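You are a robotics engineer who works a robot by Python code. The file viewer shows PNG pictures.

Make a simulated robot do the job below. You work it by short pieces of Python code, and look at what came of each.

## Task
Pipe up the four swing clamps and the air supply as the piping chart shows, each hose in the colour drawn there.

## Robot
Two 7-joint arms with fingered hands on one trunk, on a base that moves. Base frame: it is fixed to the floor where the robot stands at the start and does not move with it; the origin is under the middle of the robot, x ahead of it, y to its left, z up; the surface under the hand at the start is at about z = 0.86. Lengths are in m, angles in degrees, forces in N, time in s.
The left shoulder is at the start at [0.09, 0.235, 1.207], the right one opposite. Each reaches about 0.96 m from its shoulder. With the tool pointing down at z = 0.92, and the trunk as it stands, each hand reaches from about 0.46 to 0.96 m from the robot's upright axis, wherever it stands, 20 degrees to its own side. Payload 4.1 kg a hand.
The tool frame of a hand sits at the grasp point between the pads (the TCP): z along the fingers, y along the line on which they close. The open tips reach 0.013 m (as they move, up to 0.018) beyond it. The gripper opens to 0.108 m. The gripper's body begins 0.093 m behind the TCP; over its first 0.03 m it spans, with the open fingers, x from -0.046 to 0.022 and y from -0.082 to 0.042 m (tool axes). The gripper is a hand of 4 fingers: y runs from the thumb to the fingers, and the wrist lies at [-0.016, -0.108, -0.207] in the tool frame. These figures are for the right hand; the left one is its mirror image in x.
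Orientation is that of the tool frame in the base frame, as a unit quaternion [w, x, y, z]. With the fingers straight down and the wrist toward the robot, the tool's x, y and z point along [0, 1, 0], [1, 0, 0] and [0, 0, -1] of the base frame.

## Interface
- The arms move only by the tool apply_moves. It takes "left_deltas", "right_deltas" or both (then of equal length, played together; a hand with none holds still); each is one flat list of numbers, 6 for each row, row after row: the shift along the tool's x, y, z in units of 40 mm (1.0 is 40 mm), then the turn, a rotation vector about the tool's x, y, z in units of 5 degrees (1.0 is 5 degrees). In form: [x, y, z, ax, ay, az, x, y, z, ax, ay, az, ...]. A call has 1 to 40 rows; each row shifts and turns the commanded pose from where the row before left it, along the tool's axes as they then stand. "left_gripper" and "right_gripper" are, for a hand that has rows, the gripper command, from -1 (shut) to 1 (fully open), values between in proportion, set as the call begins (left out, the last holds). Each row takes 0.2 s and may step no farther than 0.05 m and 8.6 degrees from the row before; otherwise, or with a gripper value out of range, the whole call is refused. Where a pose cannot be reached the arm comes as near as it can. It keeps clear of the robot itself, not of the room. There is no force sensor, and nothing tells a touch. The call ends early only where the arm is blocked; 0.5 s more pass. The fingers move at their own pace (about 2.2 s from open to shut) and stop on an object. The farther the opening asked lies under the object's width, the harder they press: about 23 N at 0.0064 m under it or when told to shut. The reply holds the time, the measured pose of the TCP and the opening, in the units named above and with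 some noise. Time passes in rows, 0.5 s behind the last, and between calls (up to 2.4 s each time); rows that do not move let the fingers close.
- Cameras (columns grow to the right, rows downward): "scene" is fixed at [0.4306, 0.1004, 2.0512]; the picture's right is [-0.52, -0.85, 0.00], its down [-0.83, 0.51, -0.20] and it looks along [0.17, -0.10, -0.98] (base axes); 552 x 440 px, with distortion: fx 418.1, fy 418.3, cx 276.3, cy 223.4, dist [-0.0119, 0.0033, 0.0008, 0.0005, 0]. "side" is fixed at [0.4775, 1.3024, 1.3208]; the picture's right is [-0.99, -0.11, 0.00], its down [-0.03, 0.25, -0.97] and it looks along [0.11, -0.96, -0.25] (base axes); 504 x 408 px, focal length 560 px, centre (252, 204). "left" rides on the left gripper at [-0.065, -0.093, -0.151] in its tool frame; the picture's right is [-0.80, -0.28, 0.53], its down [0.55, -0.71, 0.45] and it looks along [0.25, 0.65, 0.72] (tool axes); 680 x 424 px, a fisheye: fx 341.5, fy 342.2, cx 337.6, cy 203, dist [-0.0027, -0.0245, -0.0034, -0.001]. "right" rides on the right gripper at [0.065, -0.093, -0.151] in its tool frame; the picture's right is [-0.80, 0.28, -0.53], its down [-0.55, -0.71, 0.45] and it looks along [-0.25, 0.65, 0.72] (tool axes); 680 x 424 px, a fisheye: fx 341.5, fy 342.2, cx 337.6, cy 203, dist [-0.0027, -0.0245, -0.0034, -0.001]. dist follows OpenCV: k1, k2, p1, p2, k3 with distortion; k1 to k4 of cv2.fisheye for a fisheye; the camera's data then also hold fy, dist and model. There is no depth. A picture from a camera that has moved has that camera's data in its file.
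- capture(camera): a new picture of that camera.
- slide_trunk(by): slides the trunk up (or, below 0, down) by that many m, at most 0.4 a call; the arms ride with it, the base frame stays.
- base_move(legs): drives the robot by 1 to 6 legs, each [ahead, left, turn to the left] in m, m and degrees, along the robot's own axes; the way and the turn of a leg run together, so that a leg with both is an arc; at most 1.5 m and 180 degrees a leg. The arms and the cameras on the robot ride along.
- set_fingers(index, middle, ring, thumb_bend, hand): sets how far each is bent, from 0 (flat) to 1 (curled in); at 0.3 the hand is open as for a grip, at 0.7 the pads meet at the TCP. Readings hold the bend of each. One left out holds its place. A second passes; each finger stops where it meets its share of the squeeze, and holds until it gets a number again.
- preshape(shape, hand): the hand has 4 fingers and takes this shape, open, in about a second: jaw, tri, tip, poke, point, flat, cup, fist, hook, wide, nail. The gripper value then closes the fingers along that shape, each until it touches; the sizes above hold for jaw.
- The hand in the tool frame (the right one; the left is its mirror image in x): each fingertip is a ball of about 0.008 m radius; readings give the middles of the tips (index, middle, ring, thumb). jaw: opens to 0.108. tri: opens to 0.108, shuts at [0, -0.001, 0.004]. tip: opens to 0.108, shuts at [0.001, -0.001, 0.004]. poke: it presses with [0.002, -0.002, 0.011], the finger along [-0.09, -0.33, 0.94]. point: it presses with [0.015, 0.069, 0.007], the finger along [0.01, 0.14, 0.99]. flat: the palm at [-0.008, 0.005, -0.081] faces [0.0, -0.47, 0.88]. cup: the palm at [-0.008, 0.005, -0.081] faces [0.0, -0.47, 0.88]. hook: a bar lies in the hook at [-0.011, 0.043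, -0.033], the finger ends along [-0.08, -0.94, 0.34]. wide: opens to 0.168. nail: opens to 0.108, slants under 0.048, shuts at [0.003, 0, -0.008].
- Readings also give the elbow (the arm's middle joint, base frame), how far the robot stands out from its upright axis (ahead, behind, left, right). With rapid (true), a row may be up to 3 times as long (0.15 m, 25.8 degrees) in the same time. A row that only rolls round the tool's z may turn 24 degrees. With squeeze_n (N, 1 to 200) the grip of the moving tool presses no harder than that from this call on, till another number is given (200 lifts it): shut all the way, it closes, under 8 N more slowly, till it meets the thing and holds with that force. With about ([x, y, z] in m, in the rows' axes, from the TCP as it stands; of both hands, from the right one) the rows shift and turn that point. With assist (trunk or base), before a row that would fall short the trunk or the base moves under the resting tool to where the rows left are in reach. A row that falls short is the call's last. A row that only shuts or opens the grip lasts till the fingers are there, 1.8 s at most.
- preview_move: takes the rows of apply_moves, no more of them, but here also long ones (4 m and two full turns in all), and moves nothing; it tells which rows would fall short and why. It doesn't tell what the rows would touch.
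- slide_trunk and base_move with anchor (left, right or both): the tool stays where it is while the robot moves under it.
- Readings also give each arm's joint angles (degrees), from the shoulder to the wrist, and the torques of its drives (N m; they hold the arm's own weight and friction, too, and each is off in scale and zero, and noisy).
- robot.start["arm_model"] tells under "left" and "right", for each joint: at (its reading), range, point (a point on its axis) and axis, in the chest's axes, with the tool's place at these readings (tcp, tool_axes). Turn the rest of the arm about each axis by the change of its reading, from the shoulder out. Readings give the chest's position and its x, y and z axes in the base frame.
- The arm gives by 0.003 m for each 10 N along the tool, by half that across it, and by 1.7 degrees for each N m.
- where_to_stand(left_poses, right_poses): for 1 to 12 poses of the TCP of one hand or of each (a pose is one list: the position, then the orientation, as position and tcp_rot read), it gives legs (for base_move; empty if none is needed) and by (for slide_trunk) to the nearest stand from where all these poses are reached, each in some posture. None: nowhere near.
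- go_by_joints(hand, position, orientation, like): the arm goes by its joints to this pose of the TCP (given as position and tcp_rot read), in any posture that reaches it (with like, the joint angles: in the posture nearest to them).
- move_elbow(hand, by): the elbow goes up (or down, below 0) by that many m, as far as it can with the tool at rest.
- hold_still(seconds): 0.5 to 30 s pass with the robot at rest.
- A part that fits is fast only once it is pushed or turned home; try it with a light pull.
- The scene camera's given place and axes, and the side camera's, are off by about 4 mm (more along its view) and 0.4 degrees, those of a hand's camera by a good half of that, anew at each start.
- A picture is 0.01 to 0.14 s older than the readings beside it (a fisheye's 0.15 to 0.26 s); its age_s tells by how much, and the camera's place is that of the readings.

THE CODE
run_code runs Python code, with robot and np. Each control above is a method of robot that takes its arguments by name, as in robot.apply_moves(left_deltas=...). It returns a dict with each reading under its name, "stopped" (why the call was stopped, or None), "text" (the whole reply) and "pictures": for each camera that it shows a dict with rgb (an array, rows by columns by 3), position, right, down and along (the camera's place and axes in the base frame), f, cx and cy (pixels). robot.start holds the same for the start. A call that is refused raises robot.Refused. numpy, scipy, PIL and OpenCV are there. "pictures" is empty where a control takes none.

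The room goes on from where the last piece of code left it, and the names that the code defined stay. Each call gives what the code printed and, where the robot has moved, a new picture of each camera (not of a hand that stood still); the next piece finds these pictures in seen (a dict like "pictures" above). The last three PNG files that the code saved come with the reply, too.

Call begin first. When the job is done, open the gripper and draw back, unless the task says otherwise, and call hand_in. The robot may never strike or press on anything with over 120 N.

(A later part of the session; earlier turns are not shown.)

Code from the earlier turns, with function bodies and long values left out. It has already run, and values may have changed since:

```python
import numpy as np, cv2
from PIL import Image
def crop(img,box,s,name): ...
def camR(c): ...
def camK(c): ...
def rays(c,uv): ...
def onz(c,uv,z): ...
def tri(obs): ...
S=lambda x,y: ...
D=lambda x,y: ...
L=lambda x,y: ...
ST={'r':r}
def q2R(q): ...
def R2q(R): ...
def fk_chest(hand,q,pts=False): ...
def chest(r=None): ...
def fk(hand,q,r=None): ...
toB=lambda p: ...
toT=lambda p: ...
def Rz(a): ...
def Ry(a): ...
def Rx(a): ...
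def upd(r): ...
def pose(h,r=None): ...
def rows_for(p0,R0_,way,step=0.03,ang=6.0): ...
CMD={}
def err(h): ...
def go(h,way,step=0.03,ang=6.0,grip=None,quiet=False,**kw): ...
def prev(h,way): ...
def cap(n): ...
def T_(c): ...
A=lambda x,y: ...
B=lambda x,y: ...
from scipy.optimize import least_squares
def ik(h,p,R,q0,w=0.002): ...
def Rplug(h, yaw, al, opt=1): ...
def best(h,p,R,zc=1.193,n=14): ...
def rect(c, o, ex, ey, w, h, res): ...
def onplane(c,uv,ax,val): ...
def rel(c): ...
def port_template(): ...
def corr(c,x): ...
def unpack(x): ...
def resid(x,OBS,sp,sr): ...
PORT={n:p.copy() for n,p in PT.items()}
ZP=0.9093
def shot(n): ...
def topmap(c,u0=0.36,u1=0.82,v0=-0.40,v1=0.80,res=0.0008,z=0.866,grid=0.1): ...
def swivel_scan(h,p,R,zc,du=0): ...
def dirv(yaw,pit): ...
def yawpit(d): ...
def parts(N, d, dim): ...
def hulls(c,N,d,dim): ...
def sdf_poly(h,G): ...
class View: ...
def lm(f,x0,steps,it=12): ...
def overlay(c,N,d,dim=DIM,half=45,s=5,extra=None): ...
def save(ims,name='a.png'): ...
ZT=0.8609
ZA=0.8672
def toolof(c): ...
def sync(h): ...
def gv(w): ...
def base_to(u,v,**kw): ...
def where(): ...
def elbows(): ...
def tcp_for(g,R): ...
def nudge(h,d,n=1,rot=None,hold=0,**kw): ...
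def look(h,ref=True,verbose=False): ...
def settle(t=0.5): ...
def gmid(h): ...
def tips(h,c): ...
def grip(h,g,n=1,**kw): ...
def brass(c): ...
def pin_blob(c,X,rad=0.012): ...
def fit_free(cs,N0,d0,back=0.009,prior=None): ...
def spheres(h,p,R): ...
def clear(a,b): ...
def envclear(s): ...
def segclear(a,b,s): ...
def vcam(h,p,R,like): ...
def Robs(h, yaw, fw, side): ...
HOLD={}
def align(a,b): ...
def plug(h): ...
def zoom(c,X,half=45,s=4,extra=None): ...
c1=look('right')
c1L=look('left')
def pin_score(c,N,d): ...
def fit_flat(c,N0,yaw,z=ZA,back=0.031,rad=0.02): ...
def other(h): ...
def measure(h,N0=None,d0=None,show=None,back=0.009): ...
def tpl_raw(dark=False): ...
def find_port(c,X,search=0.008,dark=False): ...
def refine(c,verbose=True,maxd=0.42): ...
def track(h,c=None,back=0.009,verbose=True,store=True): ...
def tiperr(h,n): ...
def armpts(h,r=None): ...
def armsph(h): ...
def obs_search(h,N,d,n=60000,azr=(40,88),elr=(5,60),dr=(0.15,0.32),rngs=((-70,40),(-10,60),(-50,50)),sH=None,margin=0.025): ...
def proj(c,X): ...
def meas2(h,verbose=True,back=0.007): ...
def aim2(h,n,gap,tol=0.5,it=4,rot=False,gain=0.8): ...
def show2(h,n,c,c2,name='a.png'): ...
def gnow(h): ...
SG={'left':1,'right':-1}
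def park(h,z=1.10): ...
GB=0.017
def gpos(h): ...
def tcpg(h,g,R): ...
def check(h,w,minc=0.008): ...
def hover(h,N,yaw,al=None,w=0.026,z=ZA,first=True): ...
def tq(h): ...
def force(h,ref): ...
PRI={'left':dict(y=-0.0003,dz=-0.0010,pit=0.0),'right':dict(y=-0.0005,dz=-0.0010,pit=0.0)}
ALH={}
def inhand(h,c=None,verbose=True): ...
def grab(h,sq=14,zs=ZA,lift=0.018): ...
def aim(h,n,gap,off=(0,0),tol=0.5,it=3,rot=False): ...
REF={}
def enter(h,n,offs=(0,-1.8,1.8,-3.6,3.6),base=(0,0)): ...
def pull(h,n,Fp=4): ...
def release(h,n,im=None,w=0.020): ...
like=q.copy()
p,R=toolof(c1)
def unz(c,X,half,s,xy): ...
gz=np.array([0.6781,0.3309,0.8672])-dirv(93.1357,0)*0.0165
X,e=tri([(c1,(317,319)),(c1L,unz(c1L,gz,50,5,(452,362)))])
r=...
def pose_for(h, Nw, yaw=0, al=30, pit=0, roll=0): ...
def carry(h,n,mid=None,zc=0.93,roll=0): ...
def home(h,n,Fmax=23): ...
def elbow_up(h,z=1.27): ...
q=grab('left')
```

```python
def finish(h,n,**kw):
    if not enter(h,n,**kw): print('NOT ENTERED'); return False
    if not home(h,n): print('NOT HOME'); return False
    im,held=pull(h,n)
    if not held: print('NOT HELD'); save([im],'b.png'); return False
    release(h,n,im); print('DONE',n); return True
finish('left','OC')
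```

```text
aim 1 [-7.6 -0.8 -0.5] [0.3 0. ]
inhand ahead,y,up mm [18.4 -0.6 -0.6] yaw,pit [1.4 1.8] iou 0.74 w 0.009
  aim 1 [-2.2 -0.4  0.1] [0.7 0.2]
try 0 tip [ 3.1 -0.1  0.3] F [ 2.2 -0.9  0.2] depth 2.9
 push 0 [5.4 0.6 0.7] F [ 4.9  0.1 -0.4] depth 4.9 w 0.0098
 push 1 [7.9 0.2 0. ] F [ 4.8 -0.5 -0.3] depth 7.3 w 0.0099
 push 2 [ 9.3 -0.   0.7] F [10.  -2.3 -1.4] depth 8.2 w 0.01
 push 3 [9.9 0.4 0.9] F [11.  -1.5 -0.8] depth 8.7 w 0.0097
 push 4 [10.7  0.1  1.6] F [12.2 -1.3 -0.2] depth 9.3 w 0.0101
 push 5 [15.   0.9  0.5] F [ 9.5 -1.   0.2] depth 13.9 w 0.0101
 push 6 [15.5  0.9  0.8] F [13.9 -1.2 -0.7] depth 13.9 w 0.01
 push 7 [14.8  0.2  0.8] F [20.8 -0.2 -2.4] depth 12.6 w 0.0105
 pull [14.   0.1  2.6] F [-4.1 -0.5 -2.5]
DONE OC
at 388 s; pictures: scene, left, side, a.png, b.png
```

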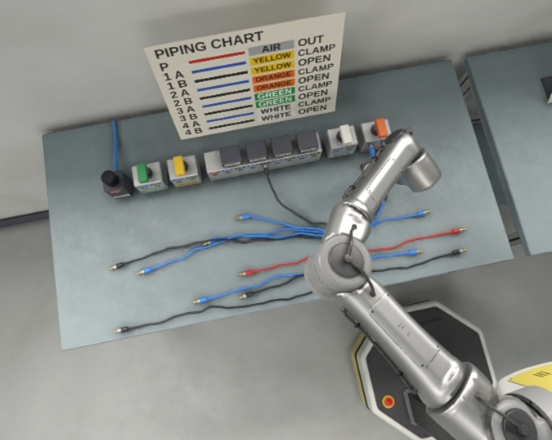

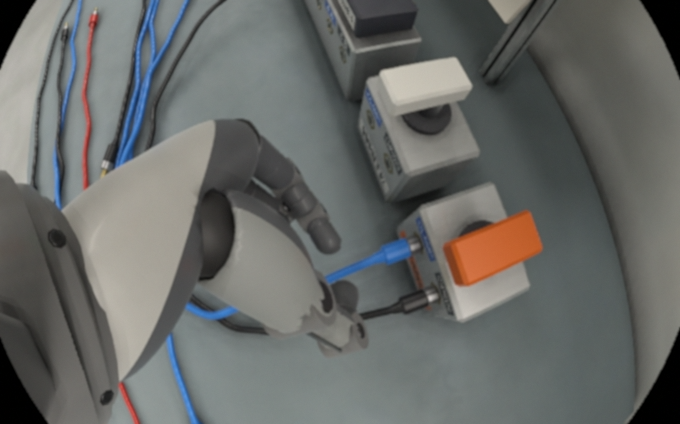

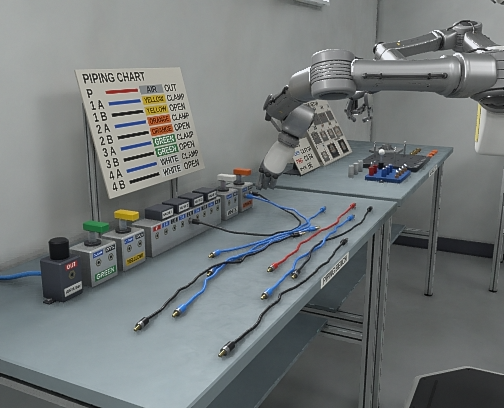

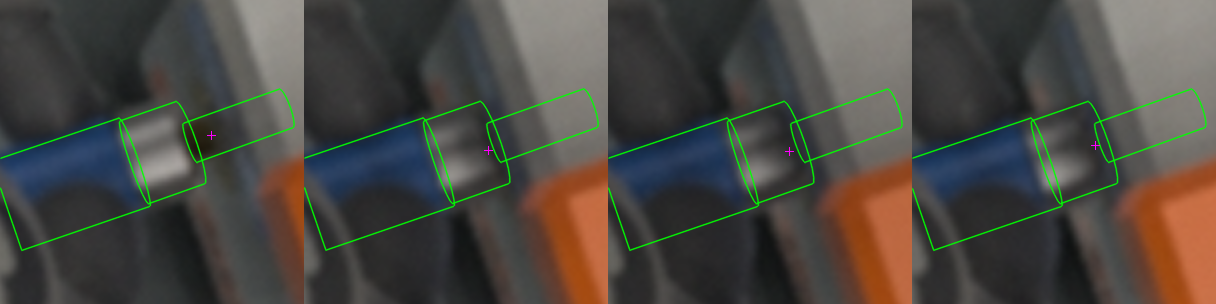

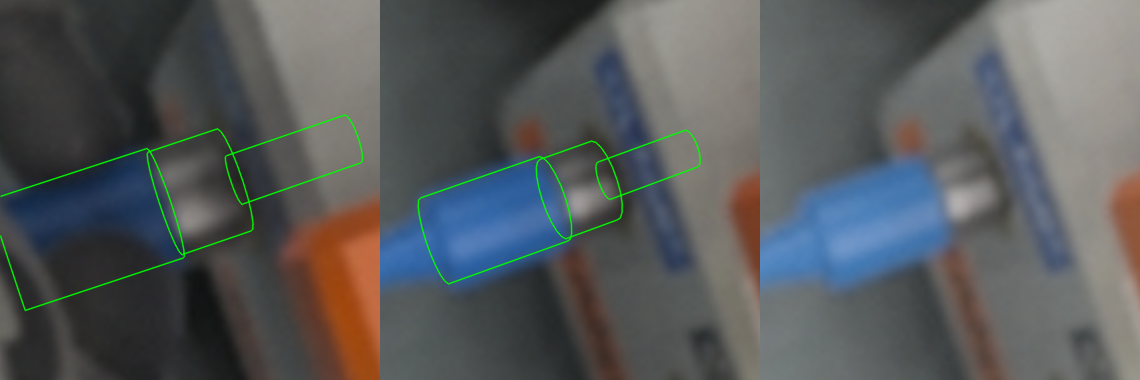

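```python
park('left'); grip('right',gv(0.026),1)
base_to(0.0,0.32)
Image.fromarray(topmap(shot('scene'),v0=-0.45,v1=0.75)).save('a.png')
c=look('right',verbose=True); c=look('left',verbose=True)
```

```text
parked left [ 0.558 -0.02   1.101] [0.248 0.244 1.41 ] [96.6, 87.1, -95.1, 118.2, -108.5, 54.5, -119.9]
base [ 0.003  0.318 -0.2  ]
right no ports
left no ports
at 397 s; pictures: scene, right, left, side, a.png
```

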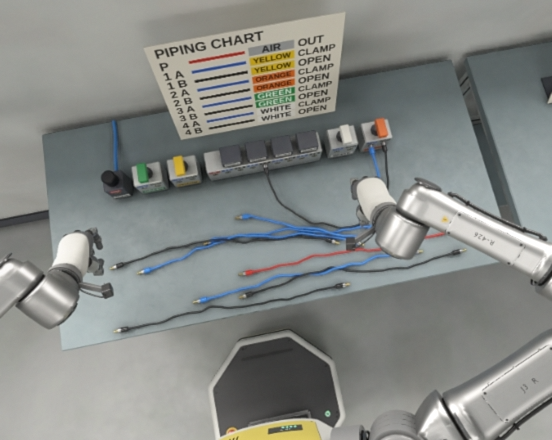

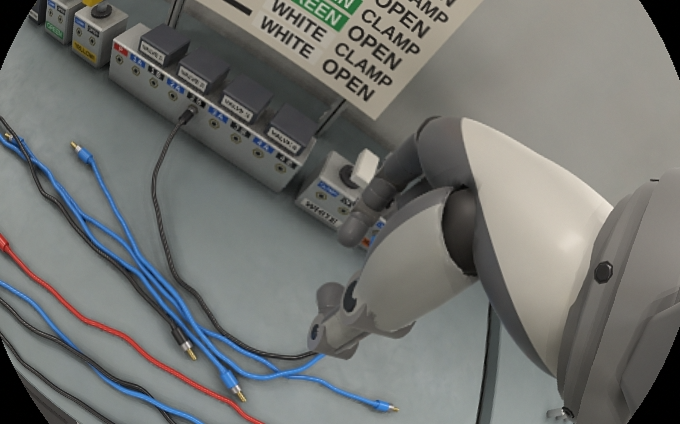

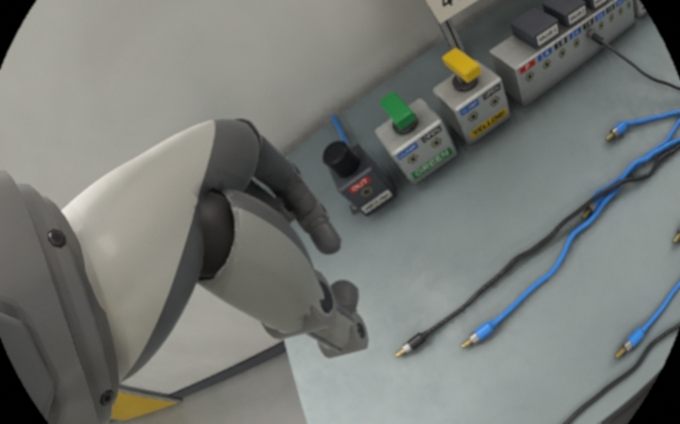

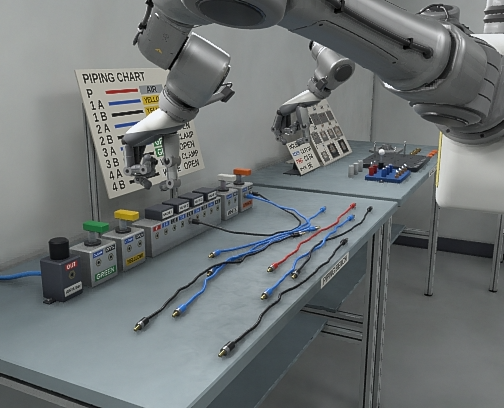

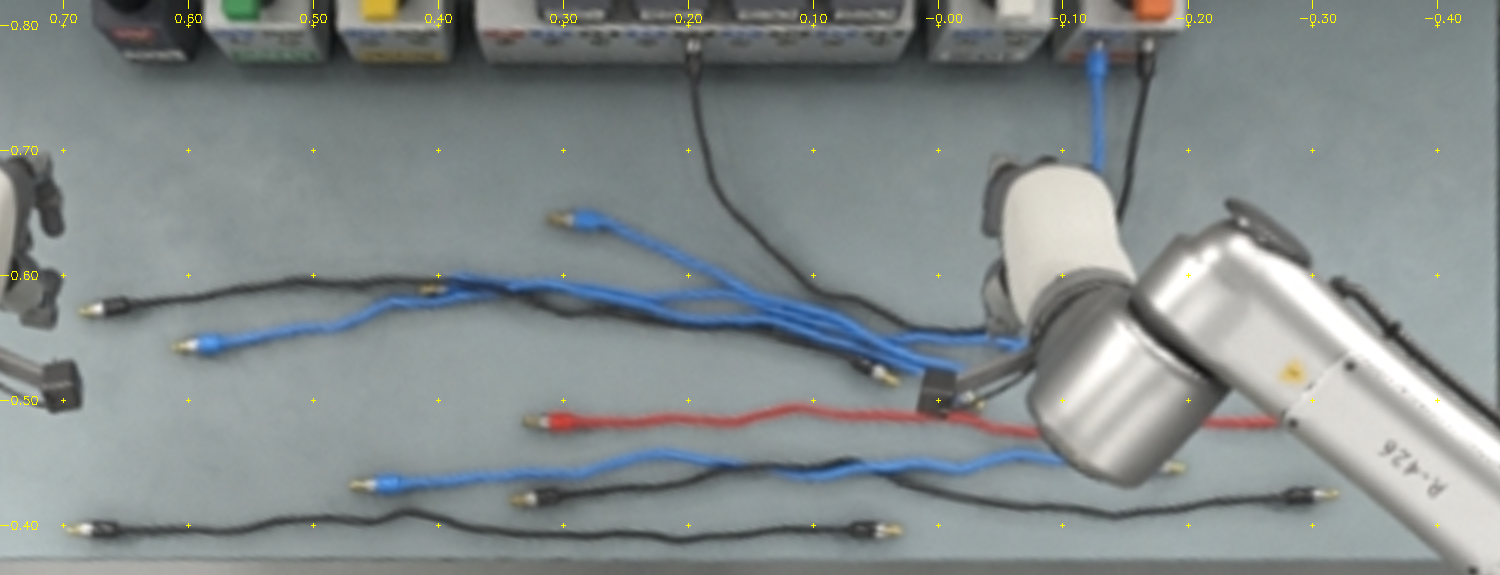

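```python
hover('right',[0.641,0.299],88,w=0.022)
```

```text
far fit [0.6416 0.2952 0.8672] 86.9 0.66
near fit [0.6419 0.2953 0.8672] 88.3 0.71 elbow [ 0.419 -0.103  1.204] [68.7, 45.5, -84.5, 96.1, -143.2, 40.4, -77.2]
at 402 s; pictures: scene, right, side, a.png
```

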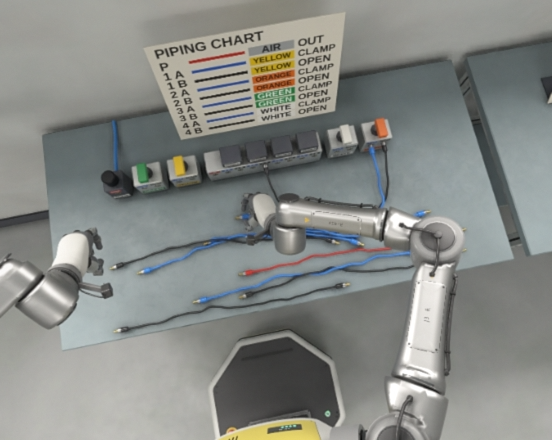

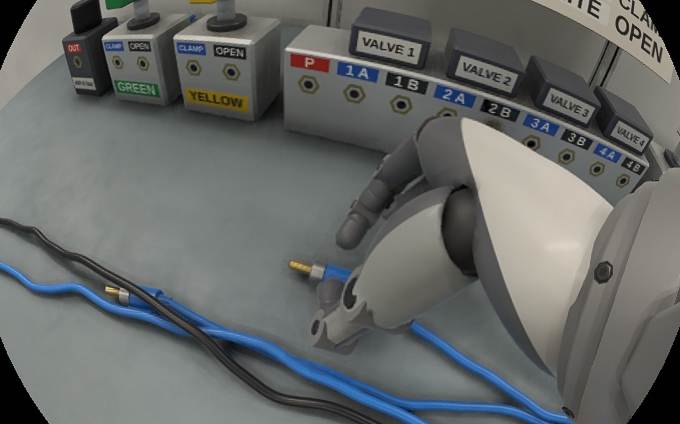

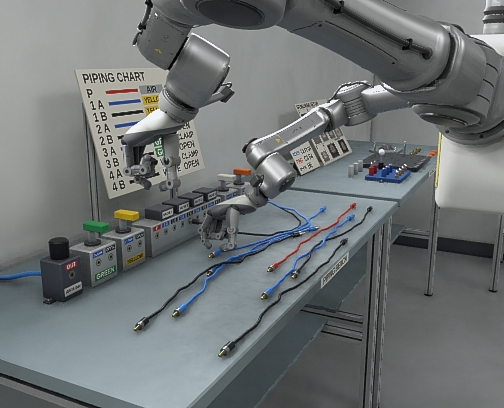

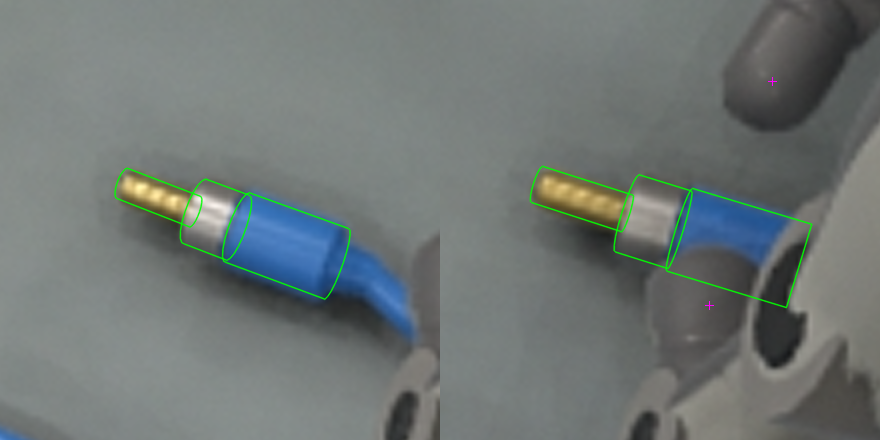

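```python
PRI['right']['dz']=-0.0006
q=grab('right')
if q>0.4:
    carry('right','2A',roll=-6)
    finish('right','2A')
```

```text
down [ 0.3 -0.2  1.6] F [-0.2 -0.5 -3.9]
shut w 0.0123
inhand ahead,y,up mm [18.1 -0.5 -0.6] yaw,pit [-1.3 -1.8] iou 0.7 w 0.0095
right ['1A', '1B', '2A', '3A', '3B', '4A', '4B'] shift mm [ 1.3 -0.3  0.1] deg [-0.   -0.04  0.01] res 0.39
inhand ahead,y,up mm [17.9 -1.2 -1.4] yaw,pit [-2.1 -2.9] iou 0.71 w 0.0086
tip [-10.2   0.7  -2.4] [0.474 0.1   1.224] [83.0, 17.1, -94.1, 60.5, -128.7, 96.8, -14.9]
  aim 1 [-8.  -0.1  0.1] [ 0.1 -0.1]
inhand ahead,y,up mm [17.9 -1.1 -1.3] yaw,pit [-2.2 -3. ] iou 0.69 w 0.0086
  aim 1 [-3.5  0.3 -0.5] [ 0.2 -0.3]
try 0 tip [ 3.2 -0.6 -0.3] F [ 5.7 -0.1 -0.3] depth 2.5
 push 0 [ 4.7  0.2 -0.1] F [12.8  0.8 -0.2] depth 3.2 w 0.0073
 push 1 [5.8 0.7 0.8] F [15.6  1.1 -0.7] depth 4.0 w 0.0073
 push 2 [10.1  1.   1.8] F [12.8  0.9 -1.5] depth 8.7 w 0.0073
 push 3 [12.2  0.7  0.8] F [13.5  0.1 -1.9] depth 10.7 w 0.0078
 push 4 [14.3  0.8  1. ] F [12.6  0.5 -1.7] depth 12.9 w 0.0074
 push 5 [21.1  1.8  0.4] F [ 0.5 -0.4 -0.7] depth 21.1 w 0.0001
NOT HOME
at 430 s; pictures: scene, right, side, b.png, c.png, a.png
```

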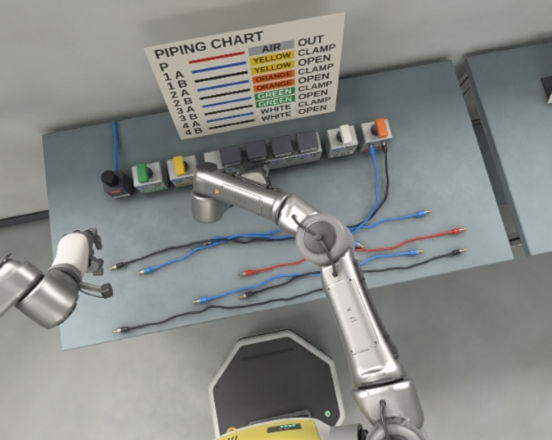

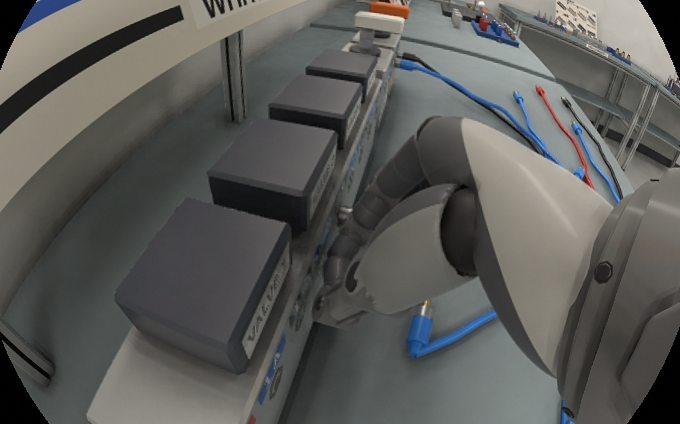

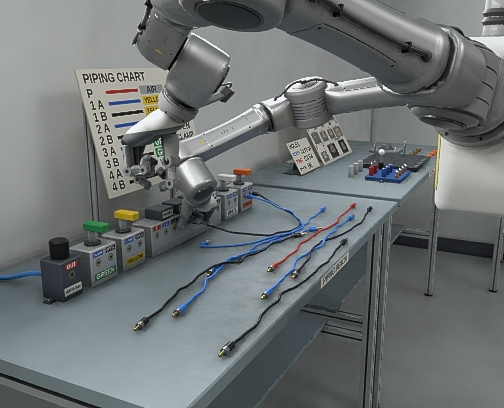

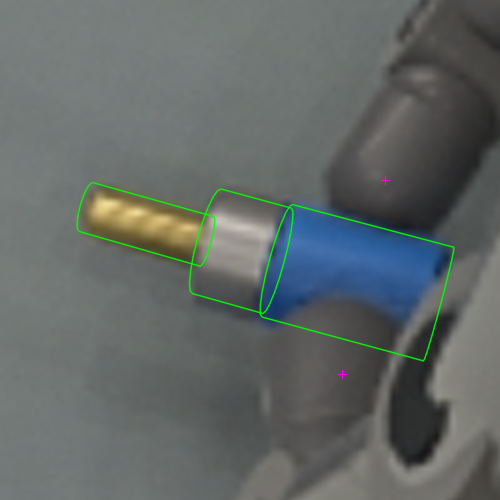

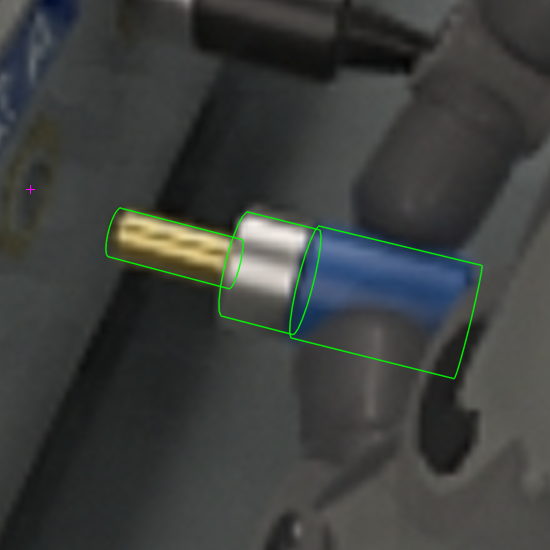

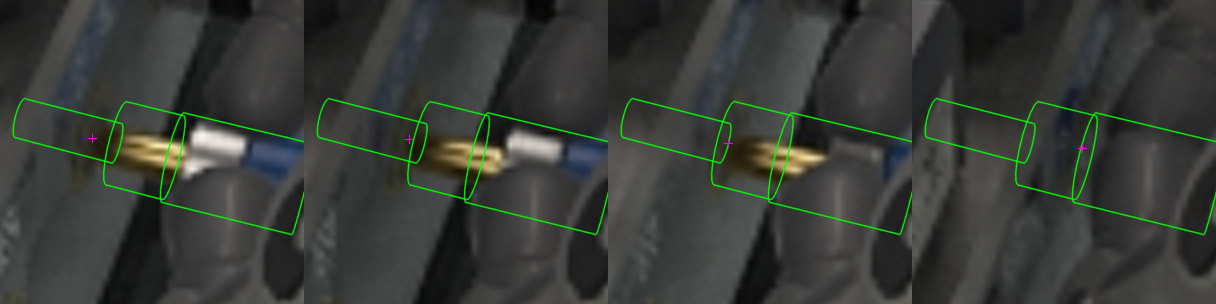

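```python
nudge('right',[-0.012,0,0.003],n=2); grip('right',gv(0.026),1); look('right'); p,R=CMD['right']
go('right',[(p+[-0.01,0,0.04],R),([0.66,0.16,0.97],Rplug('right',45,20)),([0.66,0.14,0.95],Rplug('right',90,5))],quiet=True); settle()
c=look('right',verbose=True)
Image.fromarray(np.hstack([topmap(c,0.52,0.78,0.1,0.42,0.0004,grid=0.05),topmap(shot('scene'),0.52,0.78,0.1,0.42,0.0004,grid=0.05)])).save('a.png')
```

```text
right ['YC', 'YO', 'P', '1A', '1B', '2A', '3A'] shift mm [-0.3 -0.9 -0.2] deg [-0.01  0.01 -0.1 ] res 0.04
at 437 s; pictures: scene, right, side, a.png
```

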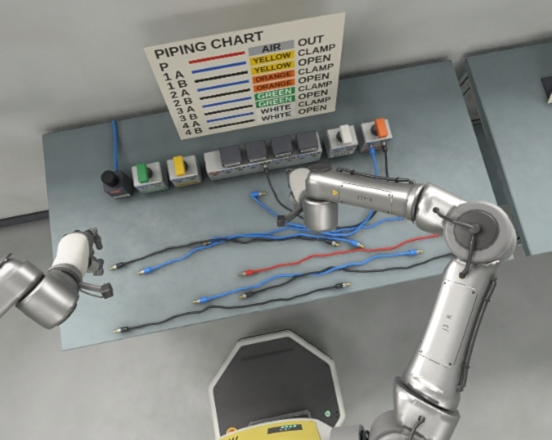

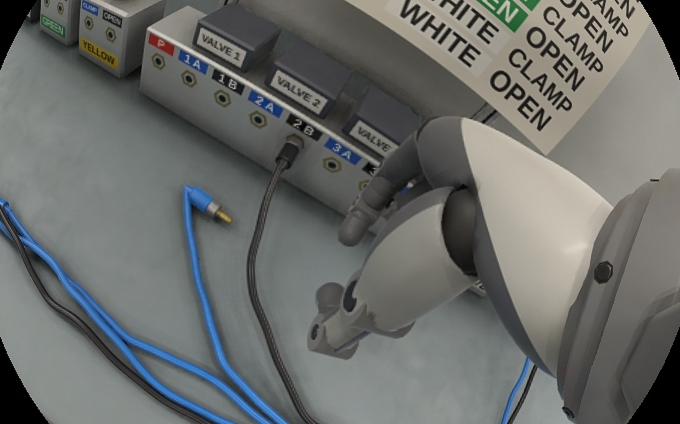

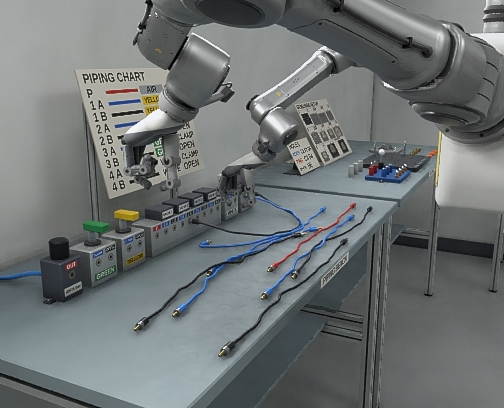

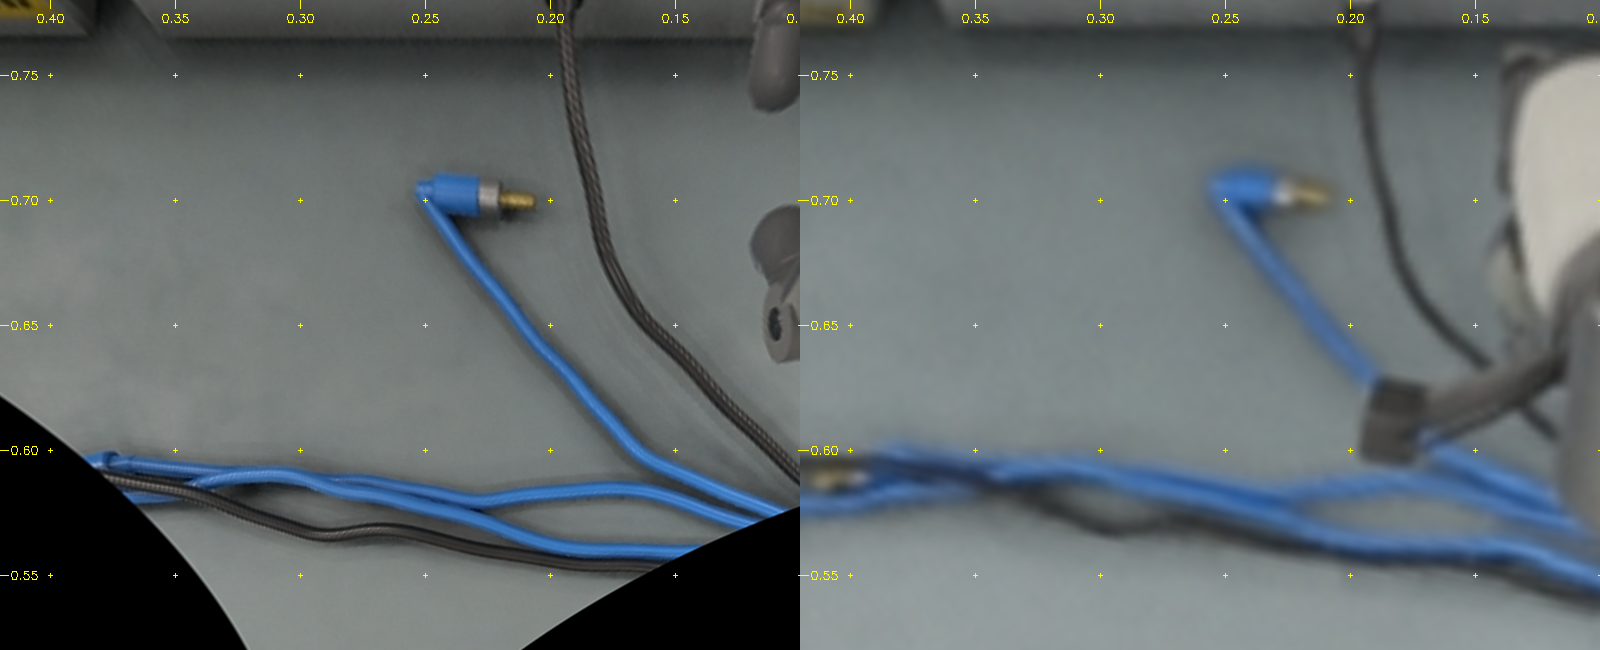

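```python
r=upd(robot.preshape(shape='poke',hand='right')); print(r['right_fingertips'])
tipb=np.array(r['right_fingertips'][0]); look('right')
piv=np.array([0.705,0.252,0]); zb=ZT+0.0105
def pk(a,rad,yaw,z): 
    R=Rplug('right',yaw,22); return (piv+dirv(a,0)*rad+[0,0,z]-R@tipb,R)
way=[pk(-118,0.037,65,0.94),pk(-118,0.037,65,0.885)]
sweep=[pk(a,0.036,65-(a+118)*0.27,zb) for a in range(-118,-30,14)]
print(check('right',way+sweep))
go('right',way,step=0.02,quiet=True); settle(); c=look('right'); print(CMD['right'][0]+CMD['right'][1]@tipb); im0=zoom(c,piv+[0,-0.03,ZA],70,3.5)
go('right',sweep,step=0.005,ang=3,quiet=True); settle(); c=look('right'); print(CMD['right'][0]+CMD['right'][1]@tipb)
save([im0,zoom(c,piv+[0.02,-0.02,ZA],70,3.5)])
```

```text
[[0.0029, 0.0027, 0.0042], [-0.0103, -0.0044, -0.0459], [-0.027, -0.0083, -0.0533], [0.0069, 0.0004, -0.0418]]
True
[0.688  0.219  0.8865]
[0.7312 0.2318 0.8703]
at 446 s; pictures: scene, right, side, a.png
```

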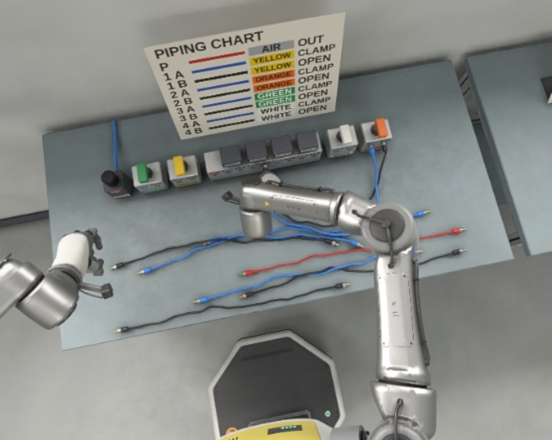

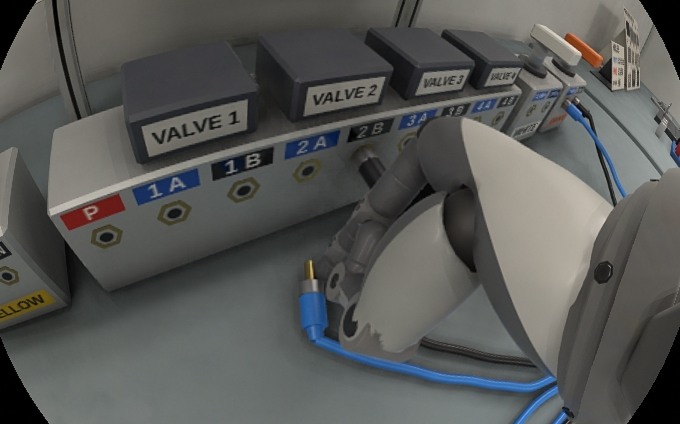

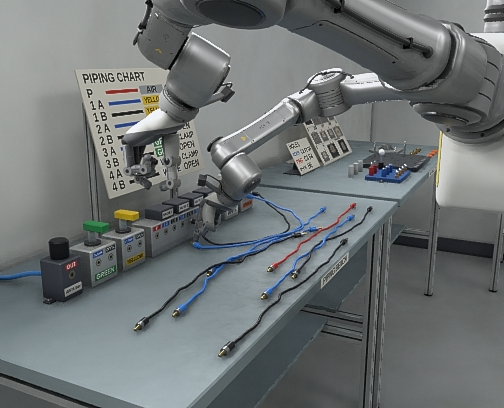

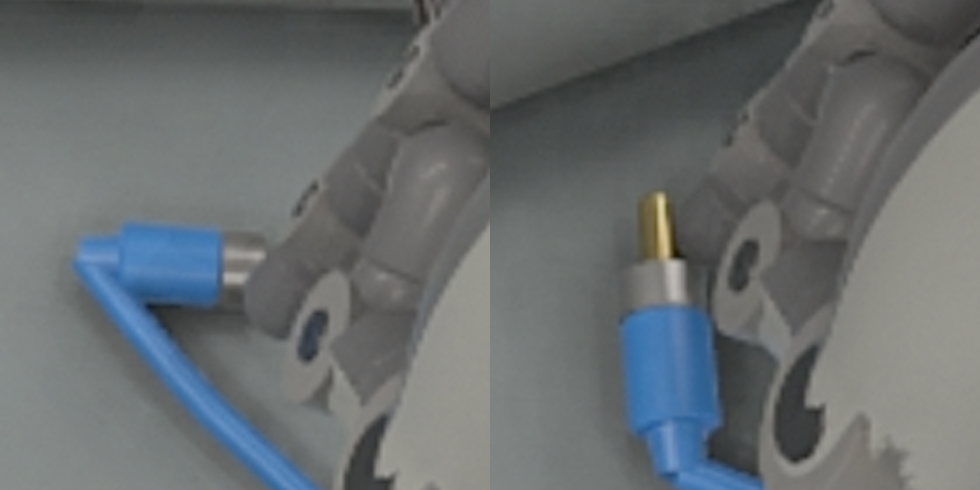

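```python
N,yaw,q=fit_flat(c,[0.732,0.245],-15); print(N,yaw,q)
piv=N-dirv(yaw,0)*0.033; piv[2]=0
sweep=[pk(a,0.037,40,zb) for a in (-22,-10,2,14,26)]
print(piv,check('right',sweep,0.004))
go('right',sweep,step=0.005,ang=3,quiet=True); p,R=CMD['right']
go('right',[(p+[0,-0.004,0.02],R),(p+[-0.05,-0.03,0.07],R)],step=0.015,quiet=True)
upd(robot.preshape(shape='nail',hand='right')); grip('right',gv(0.024),2); settle()
c=look('right',verbose=True)
Image.fromarray(topmap(c,0.6,0.78,0.1,0.42,0.0004,grid=0.05)).save('a.png')
```

```text
[0.726  0.2456 0.8672] -24.83085713638218 0.46
[0.6961 0.2595 0.    ] True
right ['YC', 'YO', 'P', '1A', '1B', '2A', '3A', '3B'] shift mm [-0.6 -1.2 -0.4] deg [-0.07  0.01  0.05] res 0.21
at 455 s; pictures: scene, right, side, a.png
```

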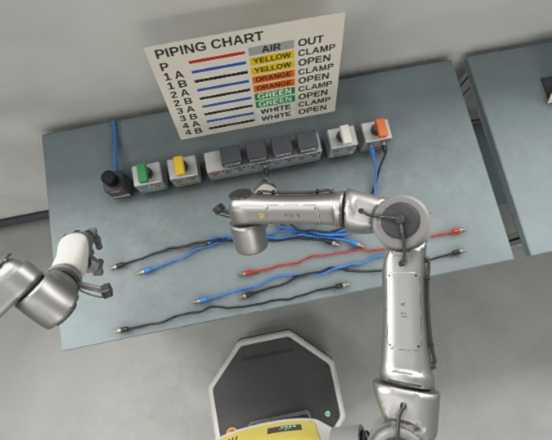

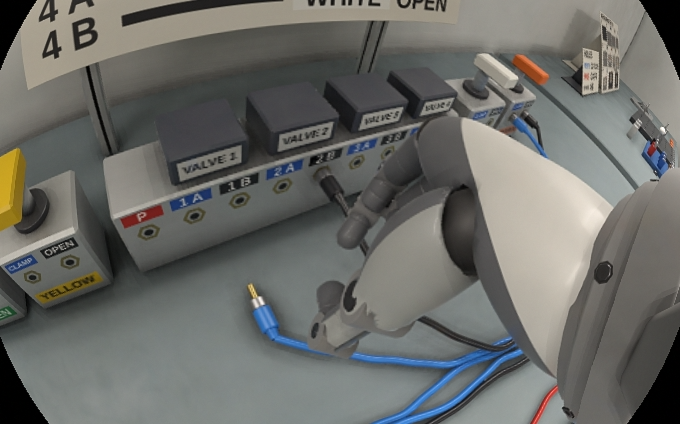

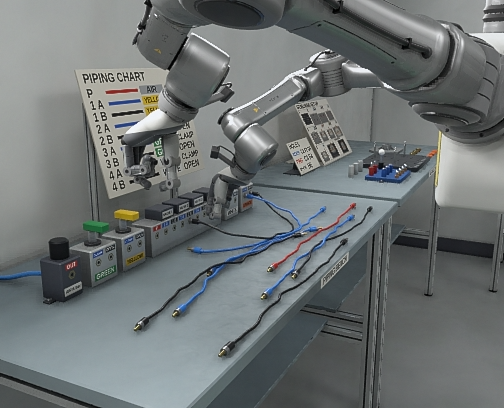

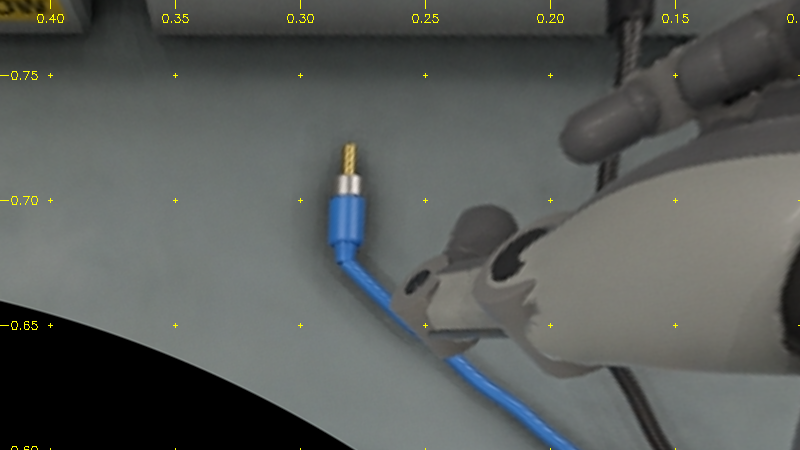

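```python
def edge(h,c,lo=-0.022,hi=-0.003):
    # axial place of the collar/body step, from the nose that HOLD predicts
    p,R=toolof(c); N,d=p+R@HOLD[h][0],R@HOLD[h][1]; ray=N-c['position']; t=np.cross(ray,d); t/=np.linalg.norm(t)
    if t@R[:,1]<0: t=-t
    s=np.arange(-0.028,0.004,0.0002); ts=np.linspace(-0.0012,0.003,8); w=np.cross(d,t); w*=-np.sign(w@ray)
    X=N+s[:,None,None]*d+ts[None,:,None]*t+np.sqrt(0.006**2-ts**2)[None,:,None]*w
    uv=proj(c,X.reshape(-1,3)).reshape(len(s),len(ts),2).astype(np.float32)
    I=cv2.remap(c['rgb'].astype(np.float32),uv[...,0],uv[...,1],cv2.INTER_LINEAR).mean(1)
    f=np.log(I.min(1)+12)-0.8*np.log((I.max(1)+12)/(I.min(1)+12))*(I[:,1]<I.max(1)*0.8)
    k=np.r_[np.ones(9),0,-np.ones(9)]*np.r_[np.linspace(.3,1,9),0,np.linspace(1,.3,9)]; g=np.convolve(f,k,'same')/k[:9].sum()
    m=(s>lo)&(s<hi); i=np.where(m)[0][g[m].argmax()]; return s[i]*1000,g[i]
def inhand(h,c=None,verbose=True):
    c,q=track(h,c,verbose=False)
    if q==0: return c,0
    p,R=toolof(c); N1,d1=p+R@HOLD[h][0],R@HOLD[h][1]
    sx=-SG[h]; a=np.radians(ALH[h]); f=np.array([sx*np.cos(a),0,np.sin(a)]); up=np.array([sx*np.sin(a),0,-np.cos(a)]); ey=np.array([0,1.,0])
    m0=np.array([sx*0.0015,PRI[h]['y'],-0.0085])+up*PRI[h]['dz']
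    U=proj(c,[N1+d1*0.012,N1-d1*0.006,N1]); e=U[0]-U[1]; e/=np.linalg.norm(e); nn=np.array([e[1],-e[0]])
    def mk(x):
        d=f+ey*np.radians(x[3])+up*np.radians(x[4]); d/=np.linalg.norm(d); return m0+ey*x[1]+up*x[2]+d*x[0],d
    def res(x):
        n,d=mk(x); V=proj(c,p+np.array([n+d*0.012,n-d*0.006,n])@R.T)-U
        return np.r_[V[0]@nn/0.15,V[1]@nn/0.3,V[2]@e/0.3,x[1]/0.0008,x[2]/0.0004,x[3]/4.0,(x[4]-PRI[h]['pit'])/1.5]
    s=least_squares(res,[GB,0,0,0,0],x_scale=[.001,.001,.001,1,1]); HOLD[h]=mk(s.x); E0[h]=edge(h,c,-0.012,-0.004)[0]
    if verbose: print('inhand ahead,y,up mm',(s.x[:3]*1000).round(1),'yaw,pit',s.x[3:].round(1),'iou',round(q,2),'w',ST['r'][h+'_grip_width'],'edge',np.round(edge(h,c),1))
    return c,q
E0={}; PRI={'left':dict(y=-0.0003,dz=-0.0008,pit=0.0),'right':dict(y=-0.0005,dz=-0.0005,pit=0.0)}
def state(h,n):
    c=look(h); F=force(h,REF[h]); e=tiperr(h,n); s,g=edge(h,c); sl=E0[h]-s
    return c,F,e,sl,e[0]-sl,g
def enter(h,n,offs=(0,-1.8,1.8,-3.6,3.6),base=(0,0)):
    aim(h,n,0.007,off=base,rot=True,it=1); c,q=inhand(h)
    ray=(PORT[n]-c['position'])[1:]; ray=-ray/np.linalg.norm(ray); ims=[]
    for o in offs:
        off=np.array(base)+ray*o
        aim(h,n,0.0025,off=off); REF[h]=tq(h); e0=tiperr(h,n)
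        nudge(h,[0.004-e0[0]/1000,0,0],n=5); settle()
        for k in range(3):
            c,F,e,sl,dep,g=state(h,n); print('try',o,'tip',e.round(1),'F',F.round(1),'slip',round(sl,1),'depth',round(dep,1),round(g,2))
            if dep>3.3 and sl<1.6: ims.append(overlay(c,*plug(h),half=38,s=4,extra=[PORT[n]])); save(ims,'e.png'); return True
            if F[0]>7.5 or sl>1.8 or k==2: break
            nudge(h,[0.0016,0,0],n=2); settle()
        ims.append(overlay(c,*plug(h),half=38,s=4,extra=[PORT[n]]))
        nudge(h,[-0.003-e[0]/1000-max(F[0],0)/3500,0,0],n=3); settle(); c=look(h); c,q=inhand(h,c)
        if q<0.4: break
    save(ims,'e.png'); return False
def home(h,n,Fmax=23):
    t=PORT[n]; grip(h,-1,2,squeeze_n=200); ims=[]; ok=False
    for k in range(14):
        F=force(h,REF[h]); lat=np.array([0,*np.where(np.abs(F[1:])>4,-np.clip(F[1:],-4,4)/6000,0)])
        nudge(h,lat+[0.003 if k<2 else 0.002,0,0],n=2); settle(); c,F,e,sl,dep,g=state(h,n)
        print(' push',k,e.round(1),'F',F.round(1),'slip',round(sl,1),'depth',round(dep,1),round(g,2),'w',ST['r'][h+'_grip_width']); ims.append(overlay(c,*plug(h),half=38,s=4,extra=[t]))
        if dep>12.0 and e[0]>13.5 and F[0]>17.5: ok=True; break
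        if F[0]>Fmax+4 or e[0]>19 or (sl>4.5 and e[0]-0.11*F[0]-dep>2.5): break
    save(ims[-4:],'a.png'); return ok
N,yaw,q=fit_flat(c,[0.71,0.281],-3); print(N,yaw,q)
p,R=CMD['right']; go('right',[(p+[-0.03,-0.06,0.06],R)],quiet=True)
base_to(0.0,0.41)
hover('right',N,yaw,w=0.024)
```

```text
[0.7074 0.2809 0.8672] -2.4018813550850915 0.62
base [-0.     0.408  0.   ]
far fit [0.7077 0.281  0.8672] -2.5 0.66
near fit [0.7079 0.2807 0.8672] -2.2 0.74 elbow [0.468 0.131 1.22 ] [79.3, 25.7, -93.9, 71.9, -127.2, 93.5, -8.9]
at 463 s; pictures: scene, right, left, side, a.png
```

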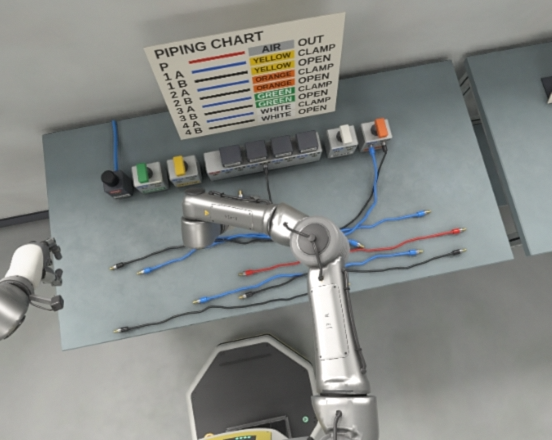

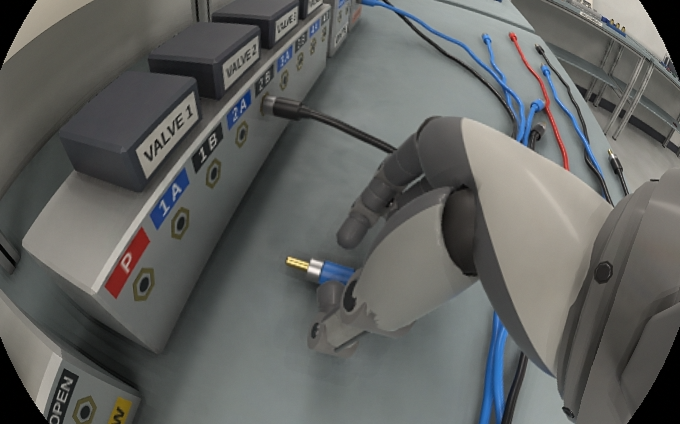

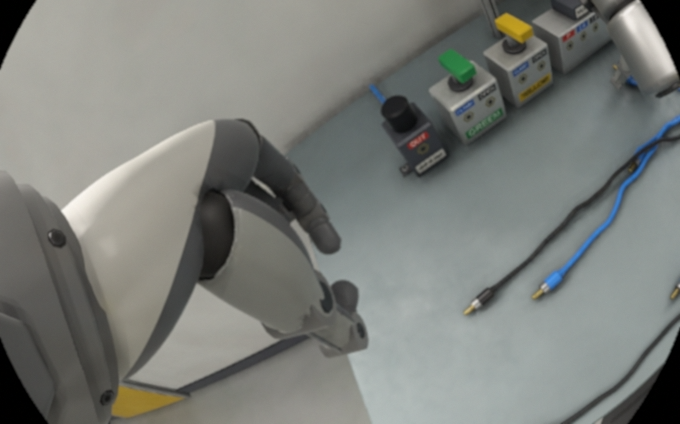

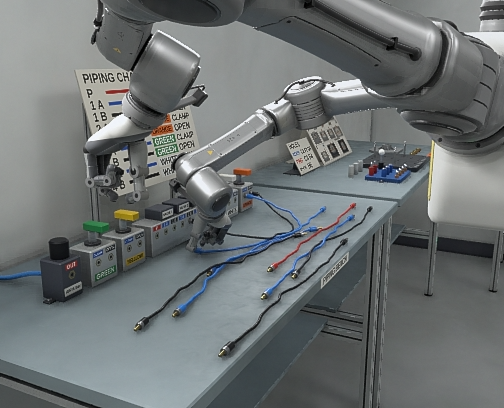

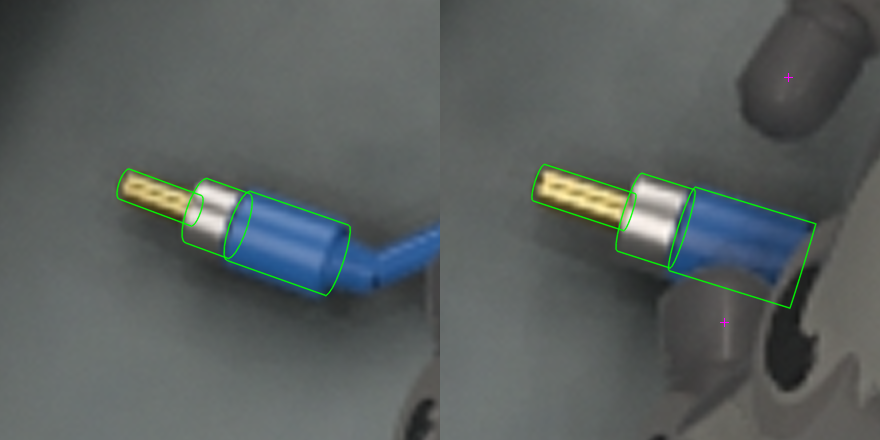

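```python
q=grab('right')
if q>0.4:
    carry('right','2A',roll=-6)
    print(enter('right','2A'))
```

```text
down [ 0.8 -0.   1.9] F [-0.2 -0.  -2.5]
shut w 0.0122
inhand ahead,y,up mm [16.7 -0.9 -0.1] yaw,pit [-2.2 -0.2] iou 0.75 w 0.0099 edge [-7.6  1.3]
right ['1A', '1B', '4A'] shift mm [ 0.  -0.7 -0.4] deg [-0.05 -0.01  0.01] res 0.11
inhand ahead,y,up mm [16.8 -1.2 -0.2] yaw,pit [-2.4 -0.2] iou 0.74 w 0.0091 edge [-7.6  1.3]
tip [-11.4  -1.4   0.3] [0.467 0.116 1.244] [82.0, 28.7, -96.7, 68.8, -127.9, 93.3, -15.7]
  aim 1 [-7.9  0.3 -0.1] [ 0. -0.]
inhand ahead,y,up mm [16.8 -1.2 -0.2] yaw,pit [-2.3 -0.2] iou 0.73 w 0.0091 edge [-7.6  1.3]
  aim 3 [-2.2  0.4 -0.5] [-0.   0.1]
try 0 tip [ 0.9  0.  -0.2] F [ 7.3  0.8 -0.4] slip 1.0 depth -0.1 1.26
try 0 tip [1.2 0.1 0. ] F [10.4  0.8 -0.7] slip 1.4 depth -0.2 1.24
inhand ahead,y,up mm [16.3 -1.5 -0.2] yaw,pit [-1.6 -0.1] iou 0.64 w 0.0092 edge [-7.6  1.3]
  aim 1 [-3.1 -1.  -1.3] [-0.8  0.2]
try -1.8 tip [ 1.4 -0.2  0.8] F [10.1  0.9 -0.6] slip 1.4 depth -0.0 1.26
inhand ahead,y,up mm [15.9 -1.6 -0.2] yaw,pit [-2.7 -0.2] iou 0.65 w 0.0075 edge [-7.6  1.3]
  aim 3 [-1.9  1.1  1.8] [0.3 0. ]
try 1.8 tip [1.9 0.9 1.4] F [ 7.  -0.  -0.8] slip 1.6 depth 0.3 1.22
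try 1.8 tip [2.  1.1 2. ] F [ 7.9 -0.2 -0.4] slip 1.8 depth 0.2 1.21
inhand ahead,y,up mm [14.8 -1.7 -0.2] yaw,pit [-2.3 -0.2] iou 0.67 w 0.0084 edge [-7.6  1.3]
  aim 2 [-2.4 -2.3 -2.5] [-0.2  0.1]
try -3.6 tip [-0.2 -1.4 -1.9] F [10.2 -1.1 -2. ] slip 0.0 depth -0.2 1.25
inhand ahead,y,up mm [15.1 -2.  -0.3] yaw,pit [-5.6 -0.5] iou 0.57 w 0.0063 edge [-7.6  1.2]
  aim 3 [-2.8  2.3  3.3] [ 3.2 -0.6]
try 3.6 tip [1.8 2.1 3.2] F [ 5.7 -0.2 -0.2] slip 1.6 depth 0.2 1.1
try 3.6 tip [2.3 2.  2.9] F [ 9.9 -0.3 -1.1] slip 2.2 depth 0.1 1.08
inhand ahead,y,up mm [13.5 -2.9 -0.4] yaw,pit [-4.2 -0.4] iou 0.65 w 0.0057 edge [-7.4  1. ]
False
at 509 s; pictures: scene, right, side, b.png, c.png, e.png
```

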